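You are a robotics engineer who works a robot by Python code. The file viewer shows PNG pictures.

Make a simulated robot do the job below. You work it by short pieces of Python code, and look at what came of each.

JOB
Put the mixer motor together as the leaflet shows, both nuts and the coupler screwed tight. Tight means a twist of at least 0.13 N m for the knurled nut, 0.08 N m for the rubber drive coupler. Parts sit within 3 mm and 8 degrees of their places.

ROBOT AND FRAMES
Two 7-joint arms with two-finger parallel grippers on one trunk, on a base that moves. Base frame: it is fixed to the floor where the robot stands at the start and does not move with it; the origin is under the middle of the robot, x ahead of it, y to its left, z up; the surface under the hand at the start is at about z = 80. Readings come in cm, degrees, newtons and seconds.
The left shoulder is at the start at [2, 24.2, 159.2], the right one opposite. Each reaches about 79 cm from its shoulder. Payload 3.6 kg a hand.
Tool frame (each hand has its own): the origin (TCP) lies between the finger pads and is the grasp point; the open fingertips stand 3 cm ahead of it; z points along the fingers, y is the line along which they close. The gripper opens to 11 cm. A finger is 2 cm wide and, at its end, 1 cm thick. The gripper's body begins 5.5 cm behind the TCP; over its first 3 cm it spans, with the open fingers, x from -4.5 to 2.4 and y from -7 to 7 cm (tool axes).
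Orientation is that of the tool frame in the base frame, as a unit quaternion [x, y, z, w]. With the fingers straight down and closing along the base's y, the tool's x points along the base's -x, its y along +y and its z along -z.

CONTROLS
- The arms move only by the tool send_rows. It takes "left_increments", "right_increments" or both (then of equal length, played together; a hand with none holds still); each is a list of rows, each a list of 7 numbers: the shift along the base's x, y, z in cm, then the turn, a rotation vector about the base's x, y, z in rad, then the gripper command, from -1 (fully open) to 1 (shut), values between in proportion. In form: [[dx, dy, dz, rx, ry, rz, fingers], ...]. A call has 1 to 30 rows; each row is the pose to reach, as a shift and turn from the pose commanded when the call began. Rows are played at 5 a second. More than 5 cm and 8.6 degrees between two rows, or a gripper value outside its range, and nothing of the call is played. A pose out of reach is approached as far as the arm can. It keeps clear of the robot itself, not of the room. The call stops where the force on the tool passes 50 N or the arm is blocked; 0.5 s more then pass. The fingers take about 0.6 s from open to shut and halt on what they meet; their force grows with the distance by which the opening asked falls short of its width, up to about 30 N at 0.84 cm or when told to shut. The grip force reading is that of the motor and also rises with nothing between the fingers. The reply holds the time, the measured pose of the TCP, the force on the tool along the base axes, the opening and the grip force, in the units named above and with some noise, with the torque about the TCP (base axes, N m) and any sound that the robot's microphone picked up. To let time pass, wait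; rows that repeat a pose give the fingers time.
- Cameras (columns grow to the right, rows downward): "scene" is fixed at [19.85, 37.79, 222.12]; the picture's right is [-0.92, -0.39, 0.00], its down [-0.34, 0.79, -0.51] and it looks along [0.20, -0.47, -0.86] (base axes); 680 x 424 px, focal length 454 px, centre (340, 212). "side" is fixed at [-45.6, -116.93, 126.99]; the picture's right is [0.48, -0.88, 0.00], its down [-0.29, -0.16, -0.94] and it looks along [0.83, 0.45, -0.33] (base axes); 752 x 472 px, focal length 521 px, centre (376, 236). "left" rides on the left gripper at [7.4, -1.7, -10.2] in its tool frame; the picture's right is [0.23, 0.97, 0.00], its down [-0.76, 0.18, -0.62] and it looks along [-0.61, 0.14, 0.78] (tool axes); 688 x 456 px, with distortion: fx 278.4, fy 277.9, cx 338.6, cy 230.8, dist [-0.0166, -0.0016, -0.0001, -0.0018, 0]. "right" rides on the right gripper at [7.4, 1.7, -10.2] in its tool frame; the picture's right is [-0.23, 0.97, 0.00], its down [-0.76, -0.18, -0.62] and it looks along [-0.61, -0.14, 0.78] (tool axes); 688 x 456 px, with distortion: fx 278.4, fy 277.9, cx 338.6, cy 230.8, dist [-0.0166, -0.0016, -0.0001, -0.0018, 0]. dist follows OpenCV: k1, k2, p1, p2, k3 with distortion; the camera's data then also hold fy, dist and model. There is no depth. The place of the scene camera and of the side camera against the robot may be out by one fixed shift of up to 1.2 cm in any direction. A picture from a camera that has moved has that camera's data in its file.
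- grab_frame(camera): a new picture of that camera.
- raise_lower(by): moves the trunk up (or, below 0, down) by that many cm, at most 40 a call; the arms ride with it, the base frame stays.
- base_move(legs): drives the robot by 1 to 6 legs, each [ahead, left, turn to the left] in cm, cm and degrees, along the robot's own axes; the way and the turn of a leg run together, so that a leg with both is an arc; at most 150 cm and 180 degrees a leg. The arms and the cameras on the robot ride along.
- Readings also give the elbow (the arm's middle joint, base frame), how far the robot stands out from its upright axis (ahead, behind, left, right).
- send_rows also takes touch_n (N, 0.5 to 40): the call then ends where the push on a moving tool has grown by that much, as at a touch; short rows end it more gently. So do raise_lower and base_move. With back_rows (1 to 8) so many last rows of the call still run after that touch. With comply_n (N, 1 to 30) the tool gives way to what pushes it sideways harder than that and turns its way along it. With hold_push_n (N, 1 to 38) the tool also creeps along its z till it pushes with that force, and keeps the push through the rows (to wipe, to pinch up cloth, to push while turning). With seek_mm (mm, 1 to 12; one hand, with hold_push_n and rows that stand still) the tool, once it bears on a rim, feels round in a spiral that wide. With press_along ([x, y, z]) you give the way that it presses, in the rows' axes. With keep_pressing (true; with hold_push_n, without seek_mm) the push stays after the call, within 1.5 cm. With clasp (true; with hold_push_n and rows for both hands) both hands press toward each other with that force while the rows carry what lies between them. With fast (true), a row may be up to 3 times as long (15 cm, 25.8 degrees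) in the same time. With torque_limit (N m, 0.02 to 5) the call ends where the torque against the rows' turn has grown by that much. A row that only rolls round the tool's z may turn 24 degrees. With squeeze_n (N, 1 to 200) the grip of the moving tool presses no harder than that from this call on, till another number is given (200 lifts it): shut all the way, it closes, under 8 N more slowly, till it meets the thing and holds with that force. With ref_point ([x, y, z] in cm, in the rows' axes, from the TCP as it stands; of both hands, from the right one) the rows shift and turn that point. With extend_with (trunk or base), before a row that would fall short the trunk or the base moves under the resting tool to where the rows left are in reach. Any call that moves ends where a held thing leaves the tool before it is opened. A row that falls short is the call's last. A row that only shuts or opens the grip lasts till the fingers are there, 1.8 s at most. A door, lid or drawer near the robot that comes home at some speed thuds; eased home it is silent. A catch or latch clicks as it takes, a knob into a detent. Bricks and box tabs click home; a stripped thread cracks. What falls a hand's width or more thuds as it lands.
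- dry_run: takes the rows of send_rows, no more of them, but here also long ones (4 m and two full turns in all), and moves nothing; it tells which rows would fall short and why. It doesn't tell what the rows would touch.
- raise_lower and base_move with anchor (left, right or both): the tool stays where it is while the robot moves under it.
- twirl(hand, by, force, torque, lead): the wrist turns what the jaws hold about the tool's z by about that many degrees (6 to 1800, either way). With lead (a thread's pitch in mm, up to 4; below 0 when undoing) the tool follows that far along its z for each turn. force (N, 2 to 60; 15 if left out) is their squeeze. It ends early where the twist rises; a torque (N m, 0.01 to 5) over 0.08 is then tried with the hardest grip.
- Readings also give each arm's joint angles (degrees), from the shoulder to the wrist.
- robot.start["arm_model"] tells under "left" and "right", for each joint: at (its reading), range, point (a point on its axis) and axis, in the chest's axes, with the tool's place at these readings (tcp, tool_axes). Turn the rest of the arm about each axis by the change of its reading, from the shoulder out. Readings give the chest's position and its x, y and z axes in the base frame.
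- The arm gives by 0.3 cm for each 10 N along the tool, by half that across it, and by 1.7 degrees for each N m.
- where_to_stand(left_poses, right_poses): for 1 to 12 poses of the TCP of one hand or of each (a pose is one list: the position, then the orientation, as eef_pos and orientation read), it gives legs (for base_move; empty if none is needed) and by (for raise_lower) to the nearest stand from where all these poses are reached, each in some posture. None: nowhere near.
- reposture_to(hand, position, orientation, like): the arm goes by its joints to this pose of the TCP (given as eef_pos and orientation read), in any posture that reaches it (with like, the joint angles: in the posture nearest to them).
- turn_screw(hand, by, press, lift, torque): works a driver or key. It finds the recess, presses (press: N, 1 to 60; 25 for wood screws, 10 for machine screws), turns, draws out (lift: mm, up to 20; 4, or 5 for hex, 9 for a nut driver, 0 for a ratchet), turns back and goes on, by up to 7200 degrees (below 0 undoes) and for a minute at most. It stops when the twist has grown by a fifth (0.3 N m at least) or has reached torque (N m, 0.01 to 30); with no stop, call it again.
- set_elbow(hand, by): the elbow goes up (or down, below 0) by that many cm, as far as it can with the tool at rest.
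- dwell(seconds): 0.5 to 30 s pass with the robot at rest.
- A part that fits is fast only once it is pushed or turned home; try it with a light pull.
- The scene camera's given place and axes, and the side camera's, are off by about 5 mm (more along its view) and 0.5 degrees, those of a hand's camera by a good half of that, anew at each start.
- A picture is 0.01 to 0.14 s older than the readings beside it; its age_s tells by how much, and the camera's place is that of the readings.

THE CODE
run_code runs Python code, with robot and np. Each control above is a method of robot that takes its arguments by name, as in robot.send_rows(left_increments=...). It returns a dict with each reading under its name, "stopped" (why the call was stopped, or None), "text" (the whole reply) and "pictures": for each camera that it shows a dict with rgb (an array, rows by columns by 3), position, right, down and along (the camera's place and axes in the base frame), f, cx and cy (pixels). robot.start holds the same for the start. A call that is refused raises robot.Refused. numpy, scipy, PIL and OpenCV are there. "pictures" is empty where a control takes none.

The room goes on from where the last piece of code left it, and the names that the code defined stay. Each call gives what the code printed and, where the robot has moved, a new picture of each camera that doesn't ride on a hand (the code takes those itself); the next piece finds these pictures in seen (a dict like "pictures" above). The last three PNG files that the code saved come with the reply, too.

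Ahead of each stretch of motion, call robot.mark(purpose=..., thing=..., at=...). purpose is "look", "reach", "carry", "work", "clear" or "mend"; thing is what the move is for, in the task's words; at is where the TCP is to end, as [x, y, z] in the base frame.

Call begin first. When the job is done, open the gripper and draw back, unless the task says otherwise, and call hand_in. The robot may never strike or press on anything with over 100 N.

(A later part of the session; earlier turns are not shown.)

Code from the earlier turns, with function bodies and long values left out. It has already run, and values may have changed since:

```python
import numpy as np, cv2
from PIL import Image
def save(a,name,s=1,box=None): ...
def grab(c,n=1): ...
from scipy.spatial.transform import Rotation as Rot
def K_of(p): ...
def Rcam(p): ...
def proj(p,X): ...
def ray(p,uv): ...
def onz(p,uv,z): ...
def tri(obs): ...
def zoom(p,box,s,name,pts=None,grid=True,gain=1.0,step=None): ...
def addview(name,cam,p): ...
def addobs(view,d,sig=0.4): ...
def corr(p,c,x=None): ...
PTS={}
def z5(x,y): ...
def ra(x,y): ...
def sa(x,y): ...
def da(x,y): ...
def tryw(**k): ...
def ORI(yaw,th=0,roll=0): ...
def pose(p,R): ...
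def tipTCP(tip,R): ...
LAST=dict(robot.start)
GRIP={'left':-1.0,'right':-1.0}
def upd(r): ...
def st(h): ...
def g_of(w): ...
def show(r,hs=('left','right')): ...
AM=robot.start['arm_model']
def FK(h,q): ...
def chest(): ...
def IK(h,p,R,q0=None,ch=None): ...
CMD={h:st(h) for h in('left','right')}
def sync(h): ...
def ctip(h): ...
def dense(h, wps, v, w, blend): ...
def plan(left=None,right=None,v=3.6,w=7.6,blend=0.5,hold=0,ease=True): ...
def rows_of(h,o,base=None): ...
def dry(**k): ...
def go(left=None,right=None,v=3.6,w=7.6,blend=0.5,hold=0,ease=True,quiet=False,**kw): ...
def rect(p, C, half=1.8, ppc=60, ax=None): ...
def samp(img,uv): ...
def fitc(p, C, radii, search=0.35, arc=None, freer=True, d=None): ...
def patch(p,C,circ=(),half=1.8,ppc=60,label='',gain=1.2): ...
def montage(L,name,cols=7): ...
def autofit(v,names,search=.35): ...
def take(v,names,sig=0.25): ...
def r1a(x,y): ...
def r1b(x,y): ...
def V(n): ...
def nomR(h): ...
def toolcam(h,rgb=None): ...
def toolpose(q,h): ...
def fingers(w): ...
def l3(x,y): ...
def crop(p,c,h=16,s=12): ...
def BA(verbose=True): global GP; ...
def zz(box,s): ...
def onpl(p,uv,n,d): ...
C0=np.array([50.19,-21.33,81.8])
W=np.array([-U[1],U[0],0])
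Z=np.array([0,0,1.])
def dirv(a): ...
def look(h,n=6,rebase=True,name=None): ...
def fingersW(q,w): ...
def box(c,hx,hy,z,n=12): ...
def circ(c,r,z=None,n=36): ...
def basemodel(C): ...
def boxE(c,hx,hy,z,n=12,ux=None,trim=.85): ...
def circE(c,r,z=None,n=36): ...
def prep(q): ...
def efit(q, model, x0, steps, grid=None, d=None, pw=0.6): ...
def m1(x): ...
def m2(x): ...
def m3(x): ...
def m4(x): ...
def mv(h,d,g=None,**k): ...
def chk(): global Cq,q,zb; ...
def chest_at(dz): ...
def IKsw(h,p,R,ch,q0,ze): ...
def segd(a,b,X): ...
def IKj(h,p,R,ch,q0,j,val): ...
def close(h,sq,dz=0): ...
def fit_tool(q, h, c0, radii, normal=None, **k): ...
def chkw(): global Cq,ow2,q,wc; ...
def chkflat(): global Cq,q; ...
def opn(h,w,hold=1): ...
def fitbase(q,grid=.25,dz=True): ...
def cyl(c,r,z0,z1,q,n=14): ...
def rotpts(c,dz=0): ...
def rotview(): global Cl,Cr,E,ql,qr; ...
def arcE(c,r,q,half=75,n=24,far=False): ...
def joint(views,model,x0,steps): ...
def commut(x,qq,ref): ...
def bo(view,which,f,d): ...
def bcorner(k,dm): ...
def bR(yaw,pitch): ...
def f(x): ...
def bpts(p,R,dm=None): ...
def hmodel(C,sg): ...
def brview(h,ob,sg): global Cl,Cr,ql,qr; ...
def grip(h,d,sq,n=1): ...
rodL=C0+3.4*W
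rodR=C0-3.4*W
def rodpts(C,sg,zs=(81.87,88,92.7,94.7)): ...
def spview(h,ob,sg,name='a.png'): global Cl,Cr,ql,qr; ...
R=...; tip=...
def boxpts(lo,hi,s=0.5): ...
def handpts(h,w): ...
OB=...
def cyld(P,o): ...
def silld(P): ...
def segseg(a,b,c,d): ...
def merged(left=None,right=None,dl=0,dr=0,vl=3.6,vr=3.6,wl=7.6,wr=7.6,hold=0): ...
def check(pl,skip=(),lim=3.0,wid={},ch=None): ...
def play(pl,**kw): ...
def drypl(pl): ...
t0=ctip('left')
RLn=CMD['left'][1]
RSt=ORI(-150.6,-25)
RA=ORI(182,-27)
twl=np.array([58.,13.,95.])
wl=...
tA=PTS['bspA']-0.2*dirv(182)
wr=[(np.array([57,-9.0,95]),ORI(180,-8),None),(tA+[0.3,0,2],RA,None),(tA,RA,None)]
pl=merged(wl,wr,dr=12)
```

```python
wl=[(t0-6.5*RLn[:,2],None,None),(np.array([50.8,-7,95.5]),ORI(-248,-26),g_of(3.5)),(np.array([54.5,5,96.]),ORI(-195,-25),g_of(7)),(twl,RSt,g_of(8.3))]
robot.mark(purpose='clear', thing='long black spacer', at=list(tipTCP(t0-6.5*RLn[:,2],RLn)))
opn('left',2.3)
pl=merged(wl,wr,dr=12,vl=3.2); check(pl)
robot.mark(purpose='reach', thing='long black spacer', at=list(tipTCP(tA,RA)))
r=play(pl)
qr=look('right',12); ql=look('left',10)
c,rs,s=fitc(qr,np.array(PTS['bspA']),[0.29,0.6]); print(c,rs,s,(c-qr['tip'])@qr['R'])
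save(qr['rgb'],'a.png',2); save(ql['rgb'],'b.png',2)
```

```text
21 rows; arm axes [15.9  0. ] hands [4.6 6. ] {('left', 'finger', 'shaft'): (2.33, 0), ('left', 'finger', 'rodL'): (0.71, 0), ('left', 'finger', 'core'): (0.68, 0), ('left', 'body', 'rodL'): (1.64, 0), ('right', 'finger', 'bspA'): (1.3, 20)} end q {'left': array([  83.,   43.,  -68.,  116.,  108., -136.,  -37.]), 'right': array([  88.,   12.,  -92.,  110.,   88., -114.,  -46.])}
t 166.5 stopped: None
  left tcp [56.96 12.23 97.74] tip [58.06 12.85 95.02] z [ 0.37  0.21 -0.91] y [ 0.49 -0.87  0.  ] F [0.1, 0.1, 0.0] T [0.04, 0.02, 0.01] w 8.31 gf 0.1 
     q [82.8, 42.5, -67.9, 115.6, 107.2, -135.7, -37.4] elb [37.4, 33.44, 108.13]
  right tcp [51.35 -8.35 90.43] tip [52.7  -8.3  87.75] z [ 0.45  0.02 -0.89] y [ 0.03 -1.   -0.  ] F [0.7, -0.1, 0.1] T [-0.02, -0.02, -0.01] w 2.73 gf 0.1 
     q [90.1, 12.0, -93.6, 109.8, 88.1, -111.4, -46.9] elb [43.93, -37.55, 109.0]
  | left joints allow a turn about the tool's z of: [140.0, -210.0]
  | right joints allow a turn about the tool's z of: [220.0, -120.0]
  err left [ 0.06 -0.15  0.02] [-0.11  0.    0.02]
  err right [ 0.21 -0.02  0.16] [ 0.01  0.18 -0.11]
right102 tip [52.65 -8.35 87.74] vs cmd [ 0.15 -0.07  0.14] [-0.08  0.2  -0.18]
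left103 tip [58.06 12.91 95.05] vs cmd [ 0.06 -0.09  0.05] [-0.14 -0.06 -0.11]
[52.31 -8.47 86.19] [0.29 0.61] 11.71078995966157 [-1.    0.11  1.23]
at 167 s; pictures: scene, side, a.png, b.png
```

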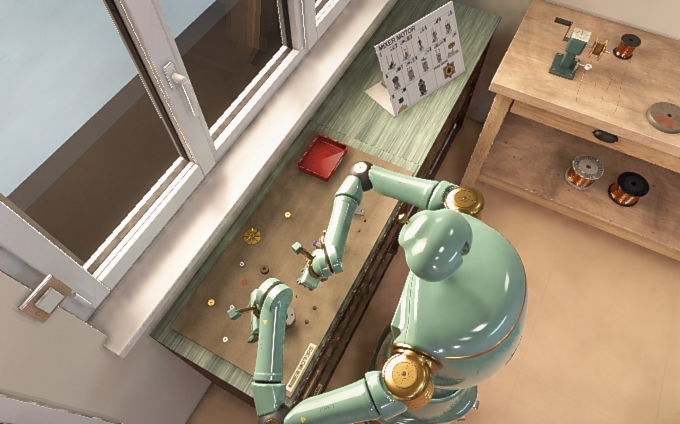

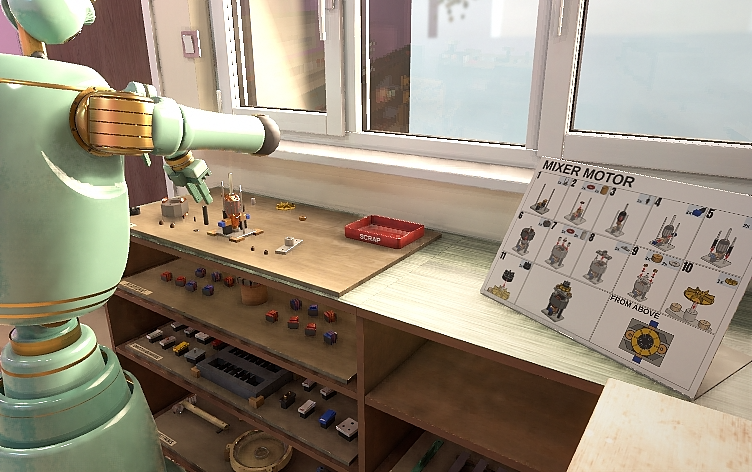

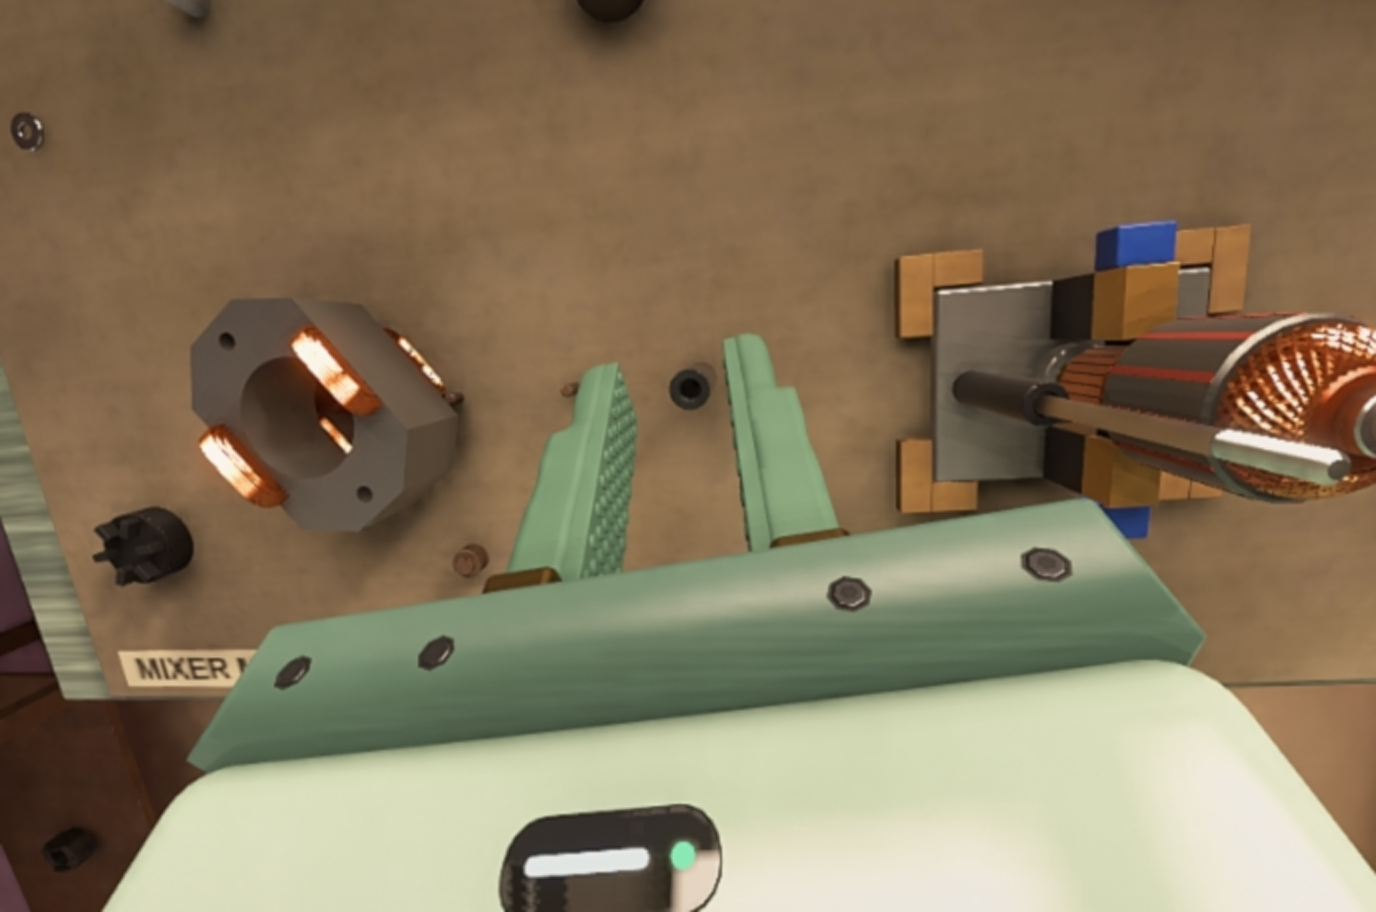

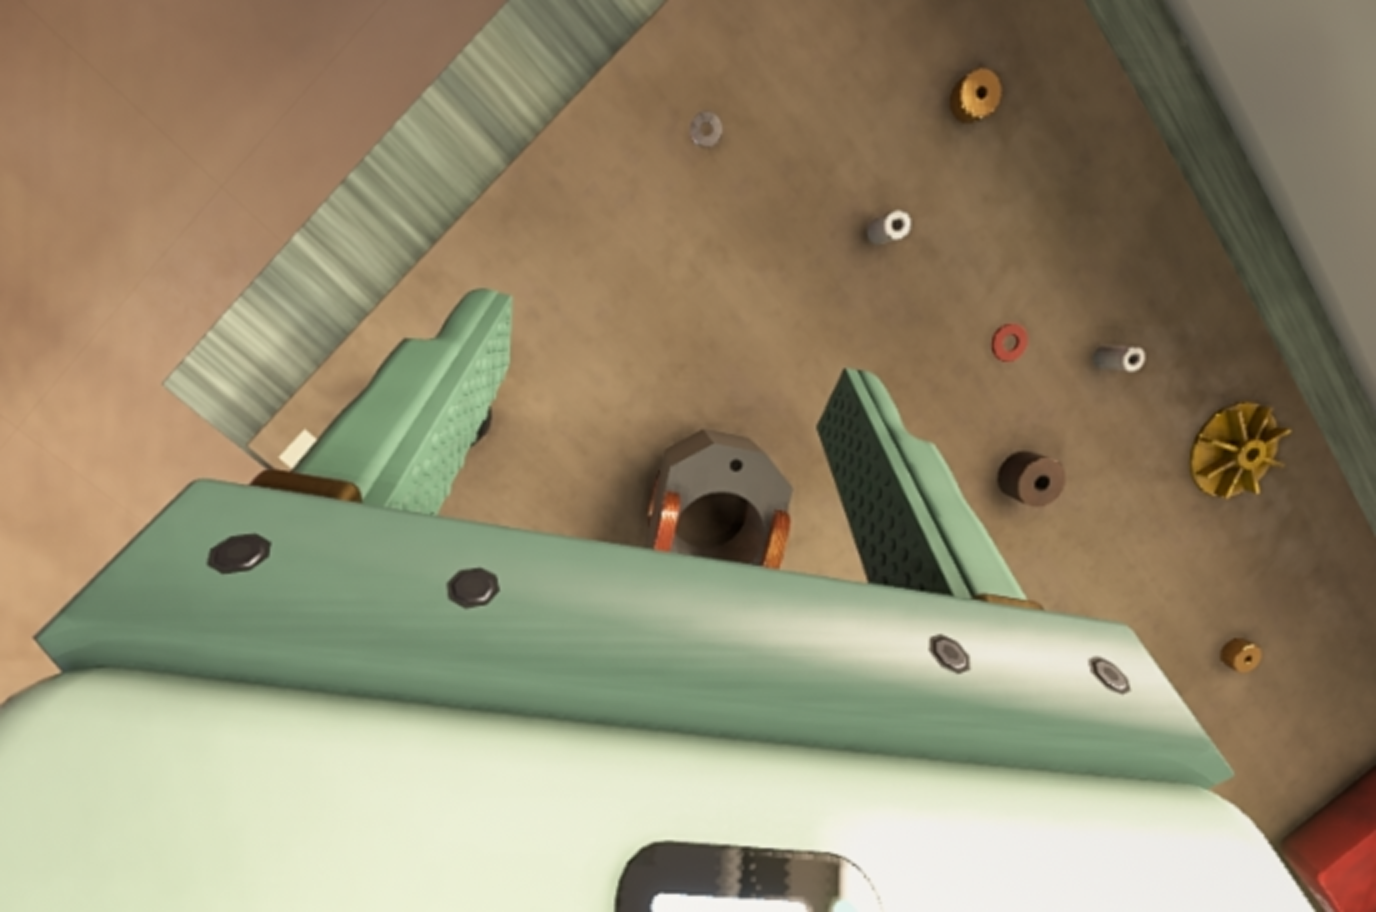

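```python
tg=c-0.2*dirv(182); tg[2]=84.65
r=grip('right',tg-ctip('right'),15,4)
qr=look('right',12)
c,rs,s=fitc(qr,np.r_[c[:2],86.2],[0.29,0.6]); obA=(c-qr['tip'])@qr['R']; print(c,rs,s,obA)
montage([patch(qr,c,[(c,rs)],half=2.5,ppc=100)],'a.png')
RA0=qr['R'].copy()
RR=ORI(251,-27)
top=np.r_[rodR[:2]+[-0.1,0],95.3+5.05]
tH=top-RR@obA; print(tH)
t0=ctip('right')
wr=[(t0+[0,0,5],None,None),(np.array([55.5,-13,99.]),ORI(200,-27),None),(np.array([55,-23.5,100.5]),ORI(232,-27),None),(tH,RR,None)]
stc=(np.array(PTS['stN'])+np.array(PTS['stF']))/2
tSt=stc-0.4*dirv(-150.6); tSt[2]=88.0
pl=merged([(tSt+[0.6,1.2,2],None,None),(tSt,RSt,None)],wr,dl=10); del OB['bspA']; check(pl); drypl(pl)
for i,(p,R,g) in enumerate(pl['right']):
    b=p+3*R[:,2]+R@obA-5.05*Z; print(i,b.round(1),[round(float(cyld(b[None],OB[k])-0.6),1) for k in('shaft','rodL','rodR')])
```

```text
t 169.1 stopped: None
  right tcp [51.14 -8.41 87.37] tip [52.5  -8.35 84.7 ] z [ 0.45  0.02 -0.89] y [ 0.03 -1.   -0.  ] F [0.0, -0.1, 0.3] T [0.0, 0.0, 0.02] w 1.15 gf 12.7 
     q [86.5, 12.2, -95.5, 108.9, 82.4, -109.0, -47.8] elb [44.04, -37.69, 106.76]
  | right joints allow a turn about the tool's z of: [260.0, -120.0]
right104 tip [52.38 -8.41 84.98] vs cmd [-0.13  0.06  0.33] [ 0.25 -0.13 -0.24]
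[52.19 -8.37 86.2 ] [0.31 0.62] 10.783445655276344 [ 0.39 -0.05 -1.17]
[ 49.89 -24.56  99.13]
16 rows; arm axes [20.1  1. ] hands [8.3 2. ] {('right', 'finger', 'shaft'): (2.63, 12), ('left', 'finger', 'stator'): (0.98, 15)} end q {'left': array([  78.,   32.,  -78.,  119.,  100., -136.,  -22.]), 'right': array([  80.,   54.,  -57.,  124.,  121.,  -99., -153.])}
every row is in reach
0 [52.2 -8.4 82. ] [12.1, 8.9, 15.7]
1 [52.2 -8.4 84.5] [12.1, 8.8, 15.6]
2 [52.7 -9.2 87.5] [11.4, 8.2, 15.0]
3 [ 53.6 -10.5  90.3] [10.3, 7.2, 13.8]
4 [ 54.6 -12.   93.1] [9.3, 6.4, 12.7]
5 [ 55.2 -13.7  95. ] [8.1, 5.4, 11.3]
6 [ 55.2 -16.   95.6] [6.3, 4.3, 9.4]
7 [ 55.1 -18.3  95.9] [4.8, 3.9, 7.5]
8 [ 55.  -20.6  96.2] [3.8, 4.5, 5.8]
9 [ 54.7 -22.7  96.5] [3.7, 5.7, 4.6]
10 [ 53.5 -23.9  96.3] [3.1, 5.9, 3.1]
11 [ 51.6 -24.3  95.8] [2.3, 5.7, 1.2]
12 [ 50.2 -24.6  95.4] [2.3, 5.9, -0.0]
13 [ 49.8 -24.7  95.3] [2.4, 6.0, -0.2]
14 [ 49.8 -24.7  95.3] [2.4, 6.0, -0.2]
15 [ 49.8 -24.7  95.3] [2.4, 6.0, -0.2]
at 169 s; pictures: scene, side, a.png
```

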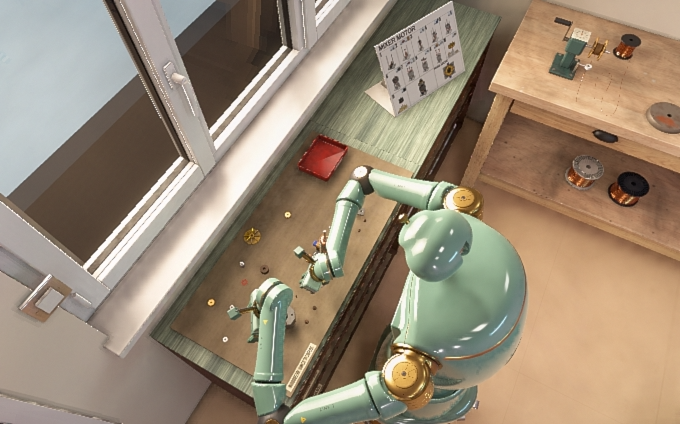

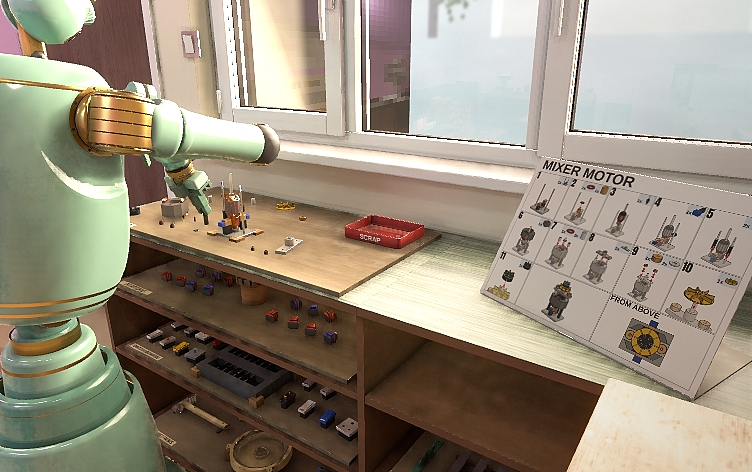

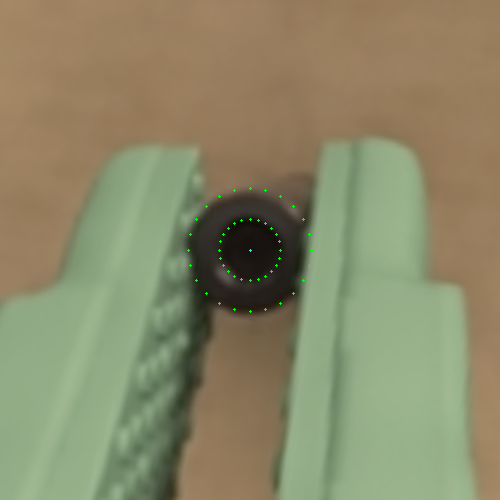

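```python
addview('sideA','side',grab('side',16)); qs=V('sideA')
u=proj(qs,np.r_[c[:2],85])[0].astype(int)
A=[zoom(qs,(u[0]-25,u[1]-30,u[0]+45,u[1]+30),12,None,pts=proj(qs,np.array([[*c[:2],z] for z in np.arange(81.2,86.3,1)])),gain=1.4)]
u=proj(qr,c)[0].astype(int)
A.append(zoom(qr,(u[0]-30,u[1]-30,u[0]+30,u[1]+30),12,None,pts=proj(qr,np.r_[circ(c,.6,81.15,24)[:,:3]]),gain=2.0))
Image.fromarray(np.concatenate(A,1)).save('a.png')
```

```text
at 169 s; pictures: a.png
```

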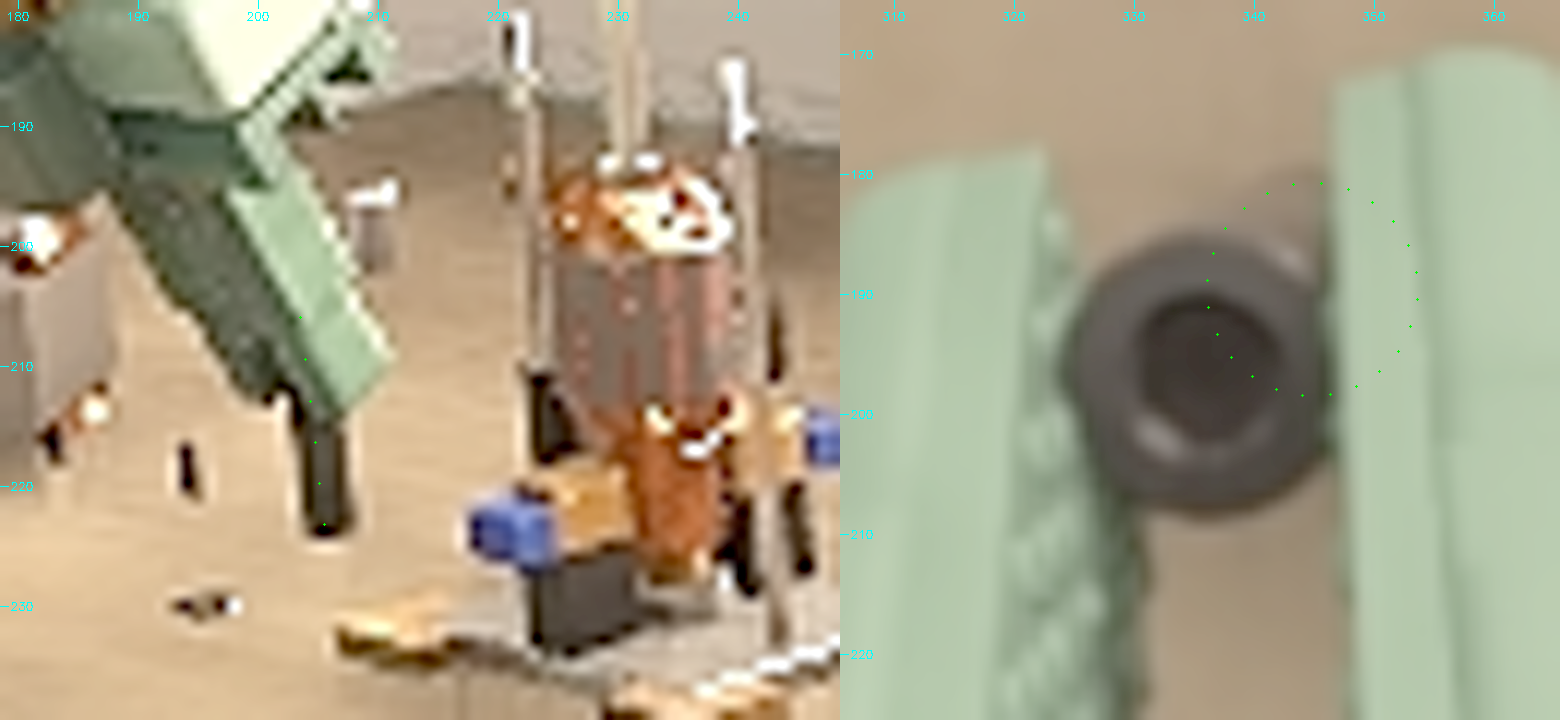

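```python
robot.mark(purpose='carry', thing='long black spacer', at=list(tipTCP(tH,RR)))
pl=merged([(tSt+[0.6,1.2,2],None,None),(tSt,RSt,None)],wr,dl=10,vr=3.2); r=play(pl)
def spview2(h,ob,sg,name='a.png'):
    qh=look(h,14); Ch,s,M=fitbase(qh); print('base',Ch,s)
    top=qh['tip']+qh['R']@ob; c,rs,s=fitc(qh,top,[0.3,0.61],search=0.12)
    print('top',top,c,'rel rod',c-(Ch+sg*3.4*W))
    A=[]
    u=proj(qh,np.r_[(Ch-sg*3.4*W)[:2],94.7])[0].astype(int)
    A.append(zoom(qh,(u[0]-25,u[1]-25,u[0]+25,u[1]+25),14,None,pts=proj(qh,np.r_[rodpts(Ch,-sg),circ(Ch-sg*3.4*W,0.25,94.7+Ch[2]-81.8,12)[:,:3]]),gain=1.2))
    u=proj(qh,c)[0].astype(int)
    A.append(zoom(qh,(u[0]-25,u[1]-25,u[0]+25,u[1]+25),14,None,pts=proj(qh,np.r_[circ(c,.6,c[2]-5.05,24)[:,:3]]),gain=2.0))
    montage(A,name); return qh,Ch,c
qr,Cr,c=spview2('right',obA,-1); save(qr['rgb'],'b.png',2)
ql=look('left',12); save(ql['rgb'],'c.png',2)
```

```text
t 172.9 stopped: None
  left tcp [52.72  4.79 90.75] tip [53.82  5.41 88.03] z [ 0.37  0.21 -0.91] y [ 0.49 -0.87  0.  ] F [-0.5, -0.3, -0.2] T [-0.04, 0.01, 0.02] w 8.31 gf 0.1 
     q [78.2, 32.7, -77.8, 119.0, 100.5, -136.5, -21.9] elb [39.68, 29.07, 104.52]
  right tcp [ 49.5  -25.82 101.58] tip [ 49.93 -24.54  98.9 ] z [ 0.14  0.43 -0.89] y [ 0.95 -0.32 -0.  ] F [-0.2, 0.5, -0.3] T [0.0, 0.0, -0.01] w 1.14 gf 12.9 
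     q [81.4, 54.6, -59.1, 124.1, 121.4, -98.3, -154.5] elb [32.77, -57.82, 109.4]
  | left joints allow a turn about the tool's z of: [160.0, -190.0]
  | right joints allow a turn about the tool's z of: [340.0, -20.0]
  err left [-0.15  0.11  0.03] [-0.1   0.03 -0.12]
  err right [ 0.05  0.02 -0.22] [-0.2   0.12  0.18]
right105 tip [ 49.91 -24.7   98.92] vs cmd [ 0.02 -0.15 -0.21] [-0.22  0.21  0.26]
base [ 50.06 -21.56  82.29] 9.64755916595459
top [ 49.81 -24.86 100.14] [ 49.79 -24.88 100.14] rel rod [ 0.04  0.07 17.85]
left106 tip [53.85  5.57 88.04] vs cmd [-0.12  0.27  0.04] [-0.03 -0.14 -0.02]
at 173 s; pictures: scene, side, a.png, b.png, c.png
```

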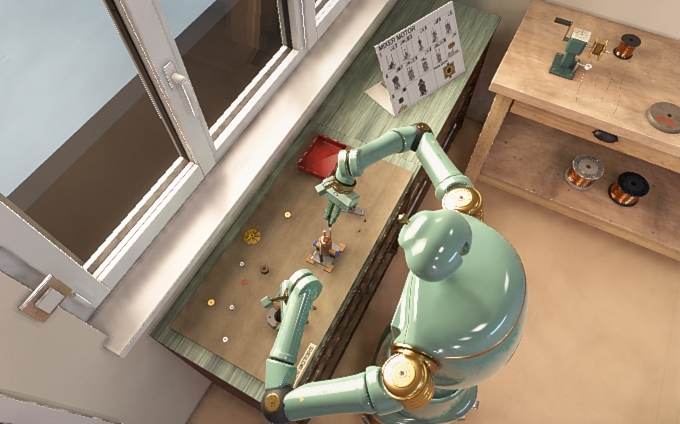

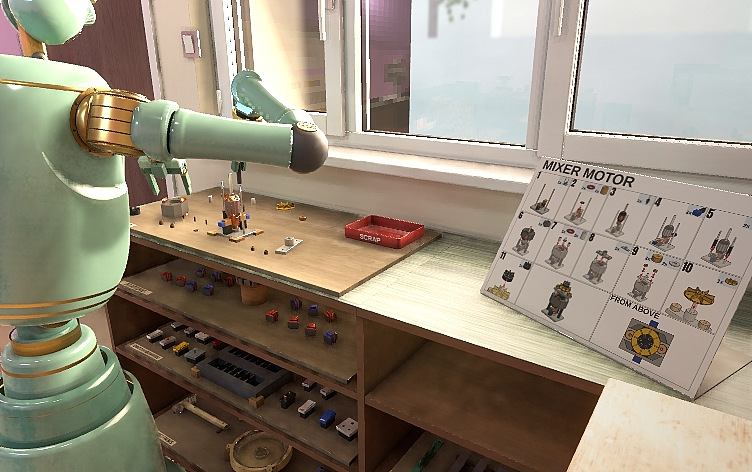

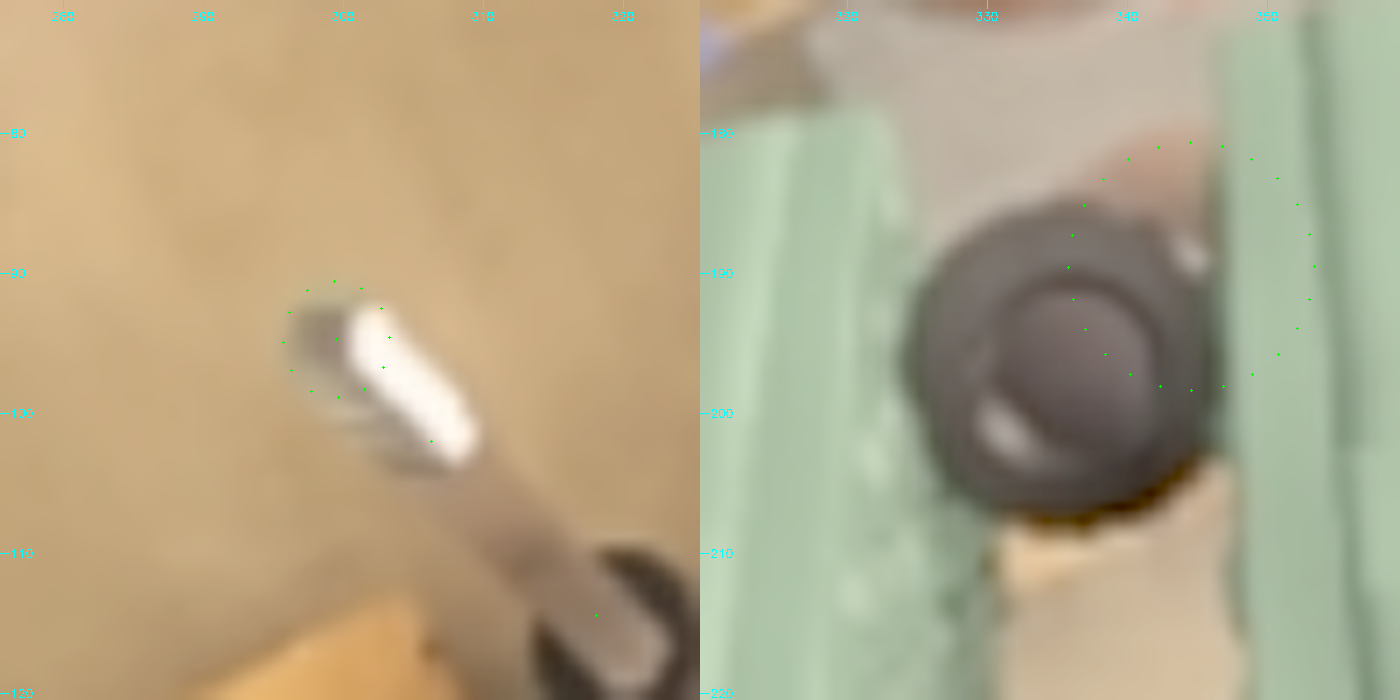

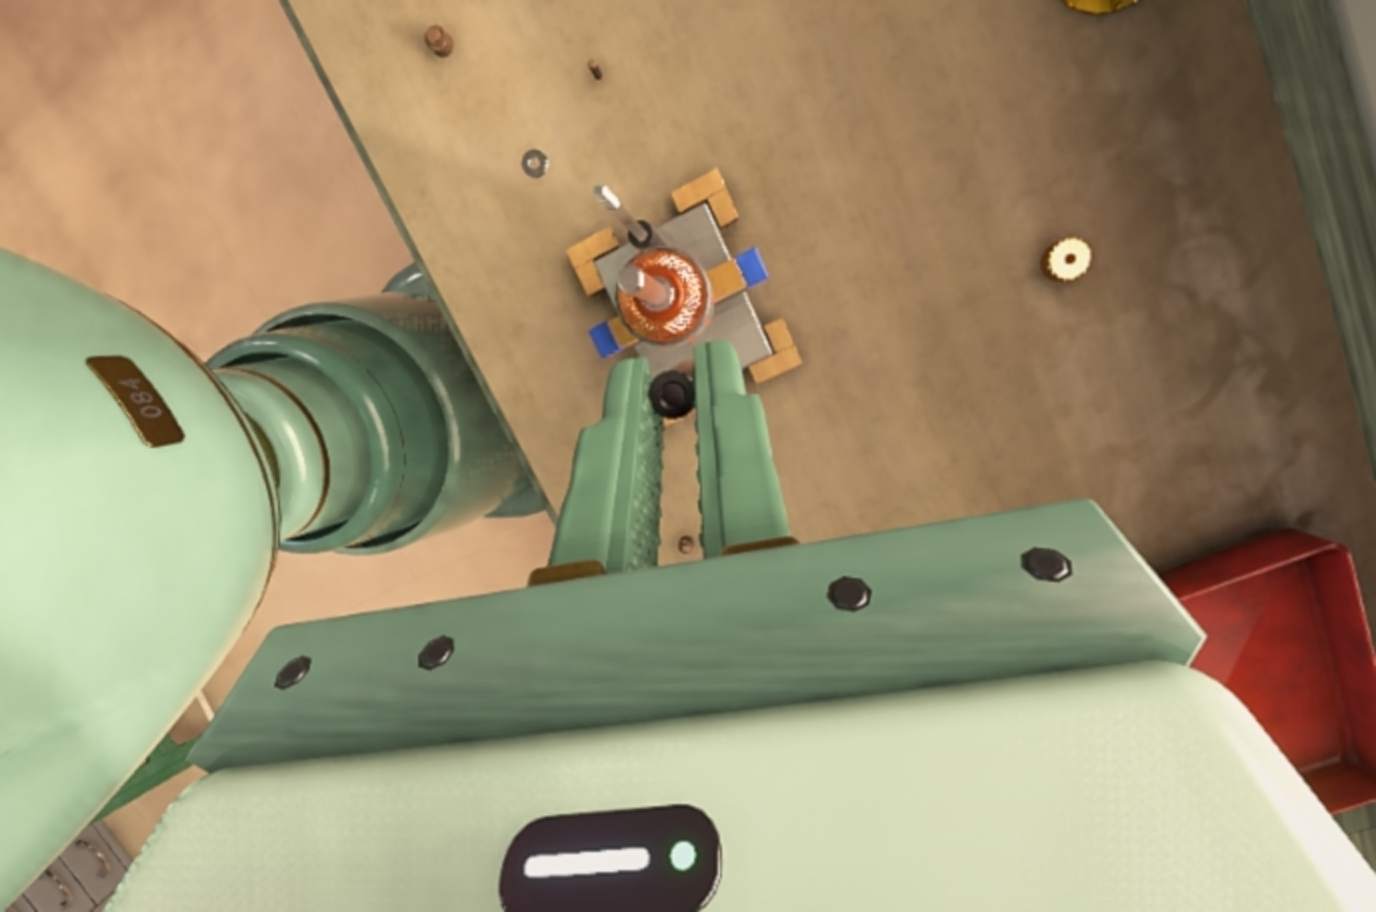

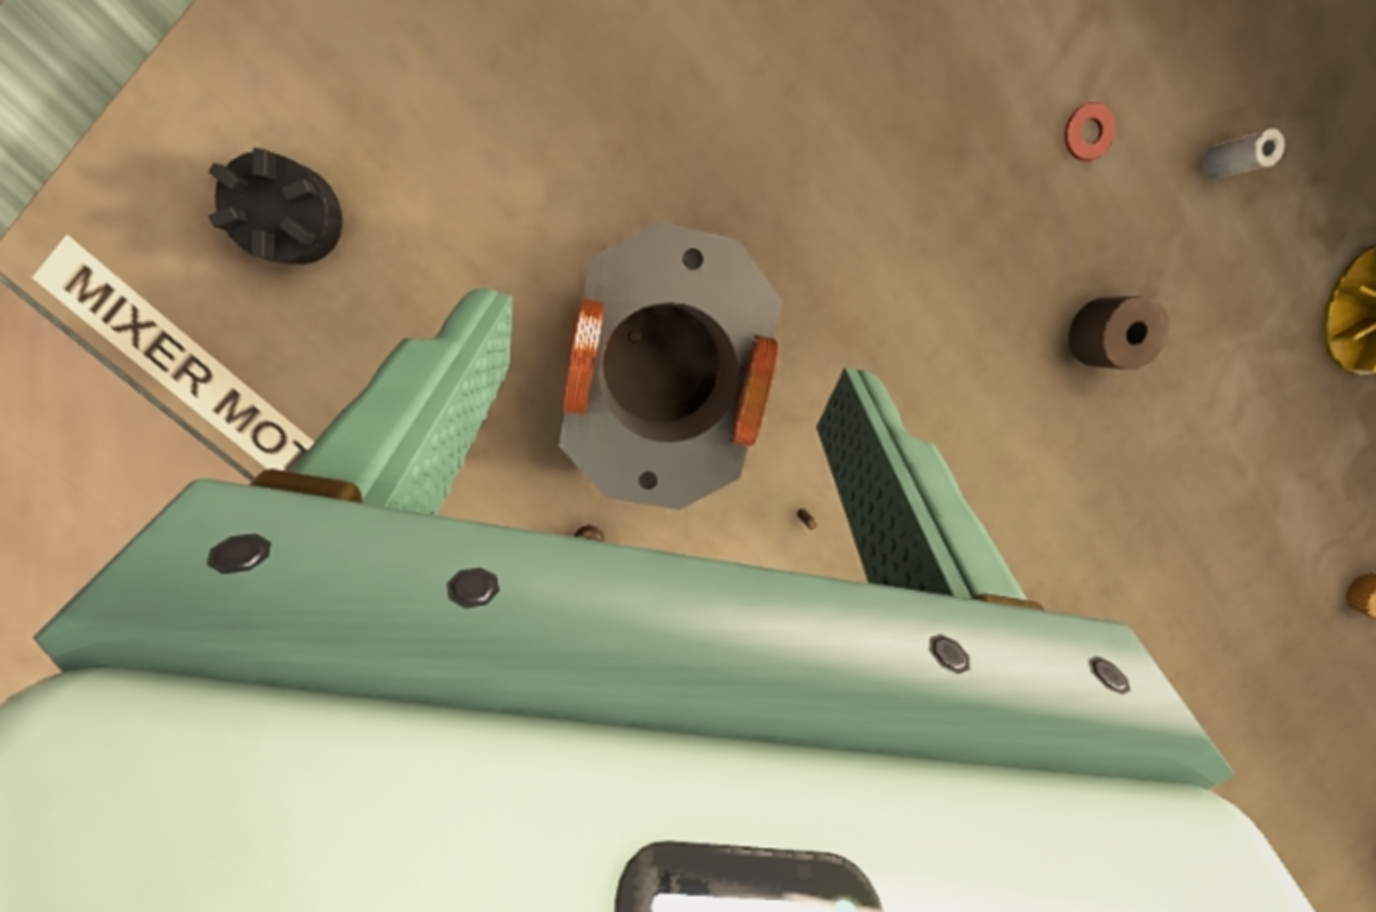

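```python
for z in(94.7,94.85,95.0):
    pL=onz(qr,[298.6,94.7],z); print(z,pL,'rodR',pL-6.8*W,'spacer top - rodR',c-(pL-6.8*W))
Cr,s,M=fitbase(qr,dz=False); print(Cr,s,c-(Cr-3.4*W))
def sideview(P,half=(20,25),s=16,n=24,pts=None,name='a.png',gain=1.2):
    addview('sideA','side',grab('side',n)); qs=V('sideA'); u=proj(qs,P)[0].round().astype(int)
    return zoom(qs,(u[0]-half[0],u[1]-half[1],u[0]+half[0],u[1]+half[1]),s,name,pts=None if pts is None else proj(qs,pts),gain=gain),qs
a,qs=sideview(np.r_[rodR[:2],94.7],half=(28,22),s=20)
```

```text
94.7 [ 50.28 -17.97  94.7 ] rodR [ 49.67 -24.74  94.7 ] spacer top - rodR [ 0.13 -0.13  5.44]
94.85 [ 50.29 -18.02  94.85] rodR [ 49.68 -24.79  94.85] spacer top - rodR [ 0.11 -0.08  5.29]
95.0 [ 50.3  -18.07  95.  ] rodR [ 49.69 -24.85  95.  ] spacer top - rodR [ 0.1  -0.03  5.14]
[ 50.08 -21.43  81.8 ] 9.045564651489258 [ 0.02 -0.06 18.34]
at 173 s; pictures: a.png
```

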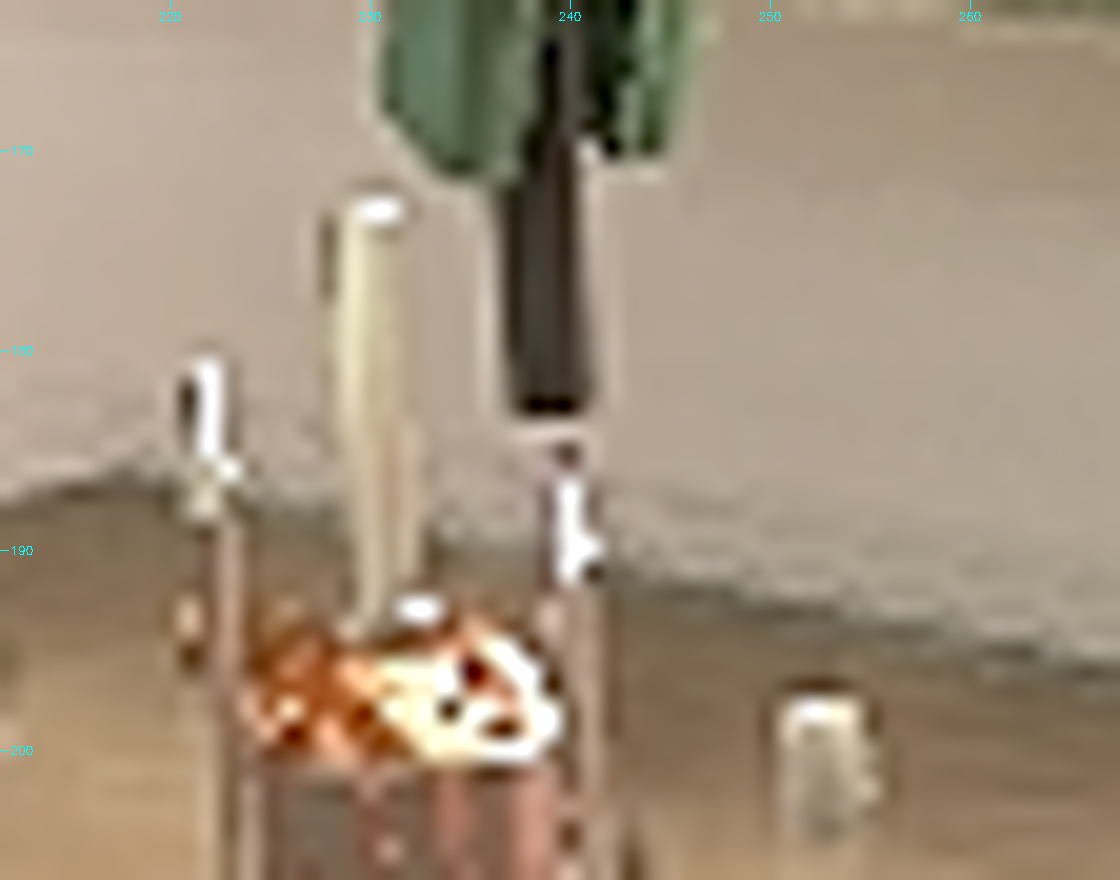

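```python
t0=ctip('right')
r=go(right=[(t0+[-0.05,-0.05,-0.3],None,None),(t0+[-0.05,-0.05,-2.0],None,None)],v=0.25,touch_n=3)
a,qs=sideview(np.r_[rodR[:2],94.7],half=(28,22),s=14)
```

```text
t 174.3 stopped: stopped in row 5 (right hand): the force on the tool changed by as much as was asked; the commanded pose now lies on the row's line, as far along as the tool got
  right tcp [ 49.5  -25.85 100.93] tip [ 49.93 -24.57  98.25] z [ 0.14  0.43 -0.89] y [ 0.95 -0.32 -0.  ] F [0.4, -0.2, -0.3] T [-0.04, 0.05, 0.0] w 1.14 gf 12.6 
     q [80.6, 54.7, -59.1, 124.2, 120.6, -97.8, -154.9] elb [33.18, -57.86, 108.92]
  | right joints allow a turn about the tool's z of: [340.0, -20.0]
  | stopped in row 5 (right hand): the force on the tool changed by as much as was asked; the commanded pose now lies on the row's line, as far along as the tool got
  err right [0. 0. 0.] [0. 0. 0.]
at 174 s; pictures: scene, side, a.png
```

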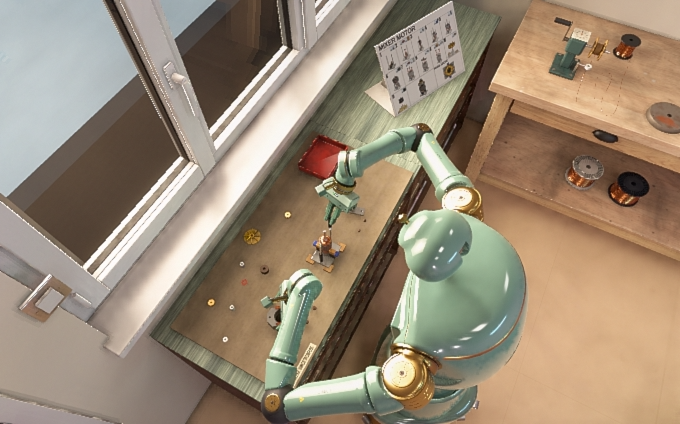

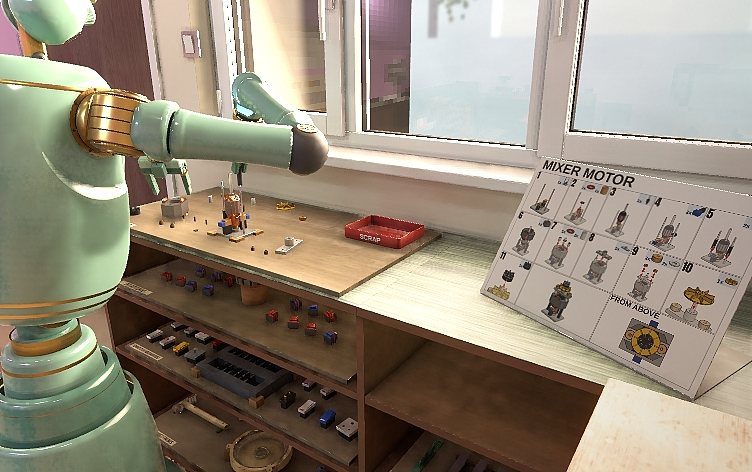

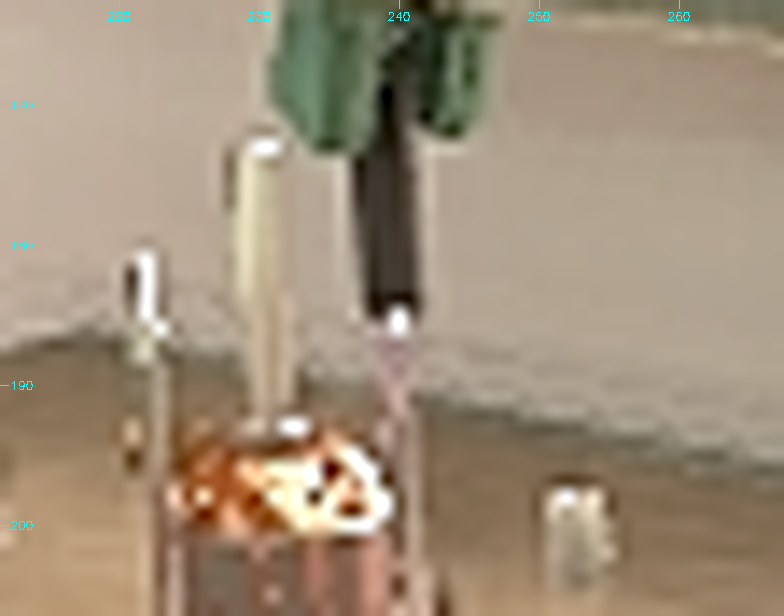

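```python
qr0=qr
qr,Cr,c=spview2('right',obA,-1)
Cr,s,M=fitbase(qr,dz=False); print(Cr,s,c-(Cr-3.4*W))
u=proj(qr,c)[0].astype(int)
B=[zoom(q_,(u[0]-22,u[1]-28,u[0]+28,u[1]+22),14,None,gain=1.5) for q_ in(qr0,qr)]
montage(B,'b.png')
r=robot.dwell(seconds=0.5); upd(r); show(r,('right',))
```

```text
right107 tip [ 49.88 -24.62  98.41] vs cmd [-0.06 -0.05  0.16] [0.02 0.05 0.01]
base [ 50.03 -21.41  82.27] 9.82378101348877
top [ 49.77 -24.78  99.63] [ 49.77 -24.78  99.63] rel rod [ 0.05  0.01 17.36]
[ 50.04 -21.35  81.8 ] 9.113712310791016 [ 0.04 -0.05 17.83]
t 174.8 stopped: None
  right tcp [ 49.5  -25.85 100.93] tip [ 49.93 -24.57  98.25] z [ 0.14  0.43 -0.89] y [ 0.95 -0.32 -0.  ] F [-0.5, 0.4, -0.2] T [0.0, -0.01, 0.02] w 1.14 gf 12.9 
     q [80.6, 54.7, -59.1, 124.2, 120.6, -97.8, -154.9] elb [33.18, -57.86, 108.92]
at 175 s; pictures: scene, side, a.png, b.png
```

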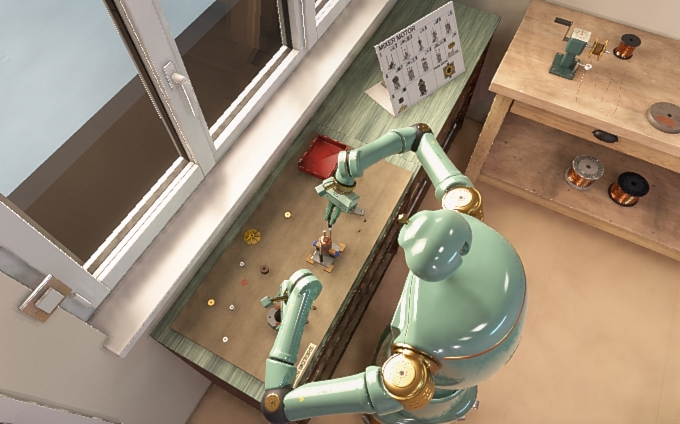

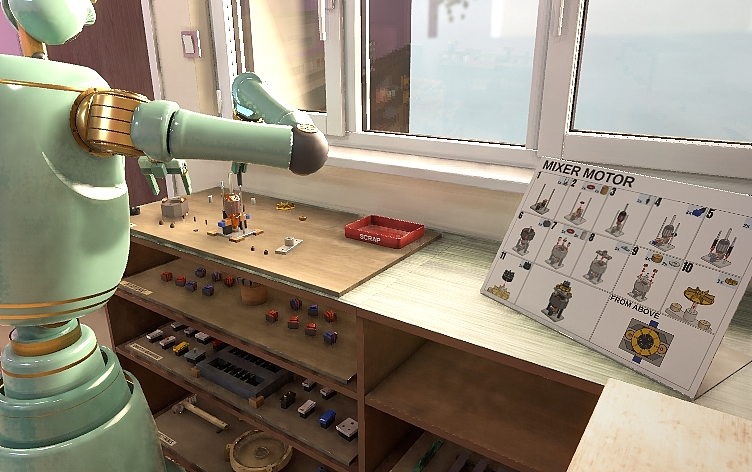

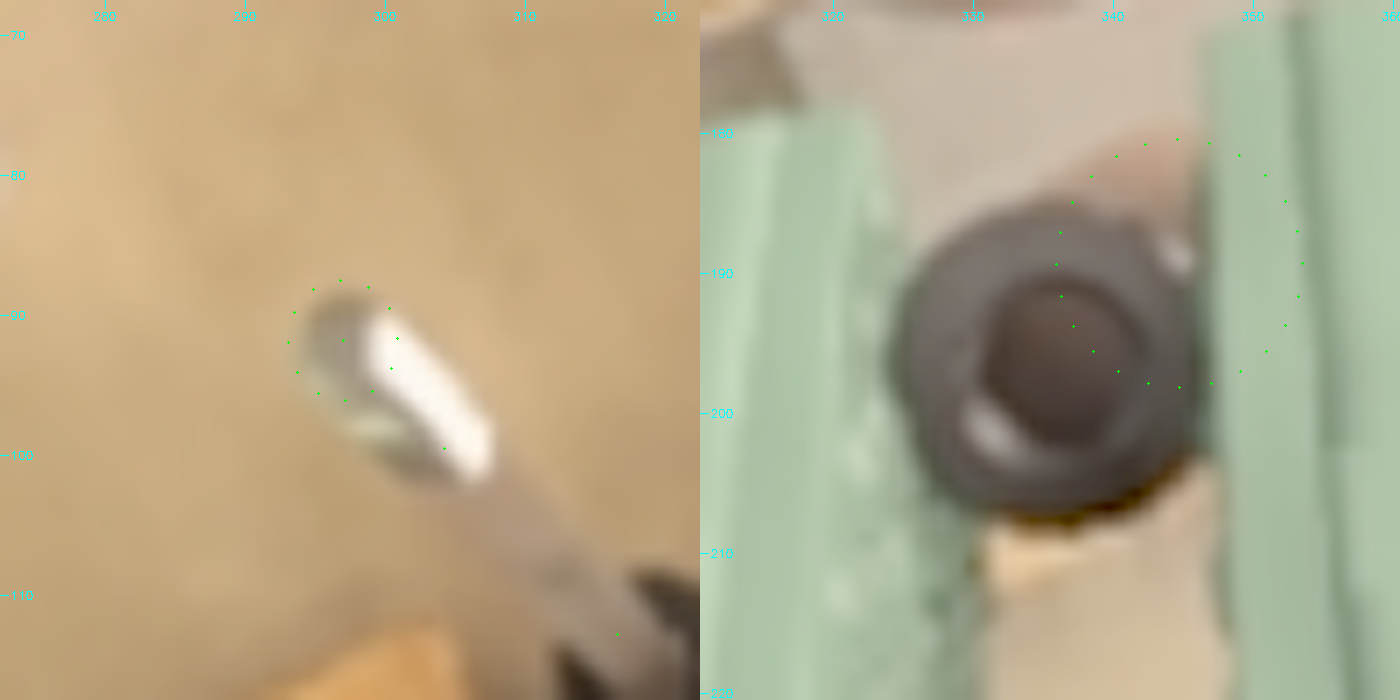

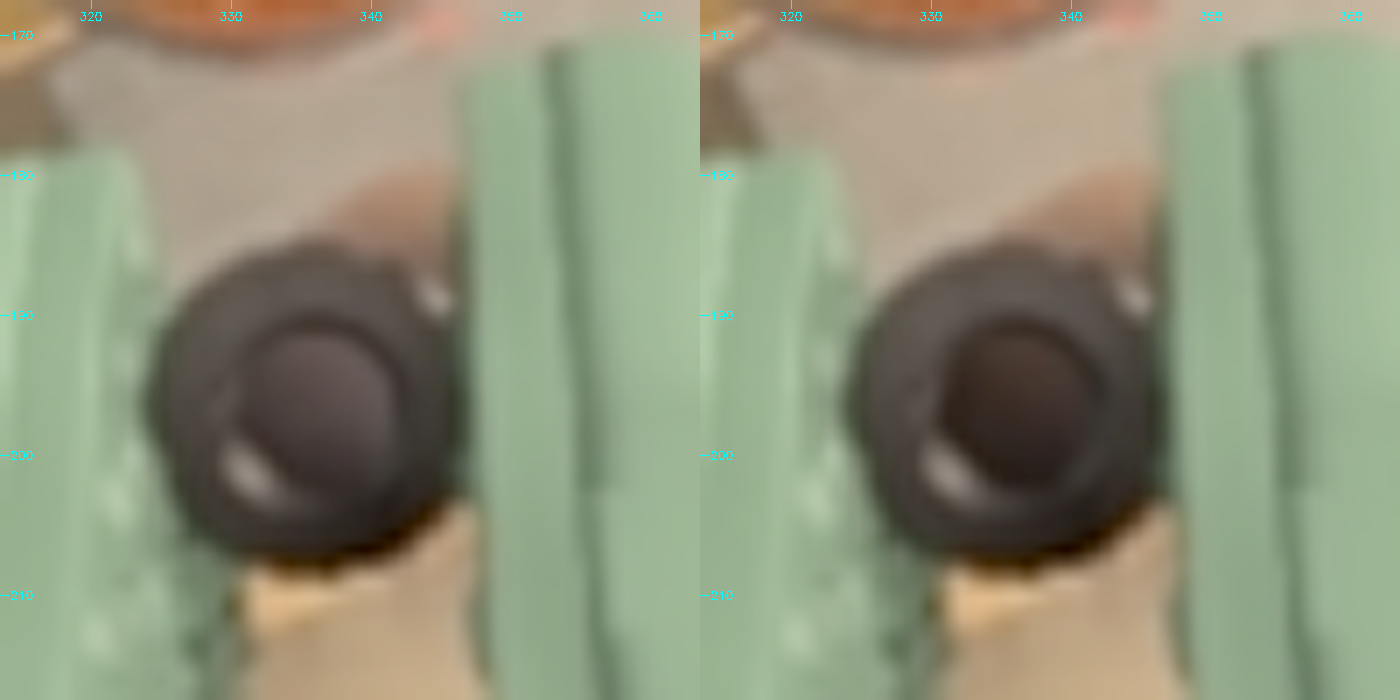

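```python
pL=onz(qr,[297.2,91.5],94.85); print('top-rodR',c-(pL-6.8*W))
t0=ctip('right')
r=go(right=[(t0+[-0.15,-0.07,0.03],None,None),(t0+[-0.16,-0.07,-0.3],None,None),(t0+[-0.16,-0.07,-1.5],None,None)],v=0.15,touch_n=4,blend=0.1)
a,qs=sideview(np.r_[rodR[:2],94.7],half=(28,22),s=14)
```

```text
top-rodR [ 0.05 -0.11  4.78]
t 177.9 stopped: None
  right tcp [ 49.36 -25.92  99.52] tip [ 49.8  -24.64  96.84] z [ 0.15  0.43 -0.89] y [ 0.95 -0.32  0.  ] F [0.5, 1.3, 1.1] T [0.08, -0.08, 0.04] w 1.14 gf 12.9 
     q [78.0, 55.2, -59.0, 124.9, 117.9, -96.1, -156.1] elb [32.49, -58.24, 108.45]
  | right joints allow a turn about the tool's z of: [340.0, -20.0]
  err right [ 0.08  0.05 -0.07] [ 0.06 -0.1  -0.02]
at 178 s; pictures: scene, side, a.png
```

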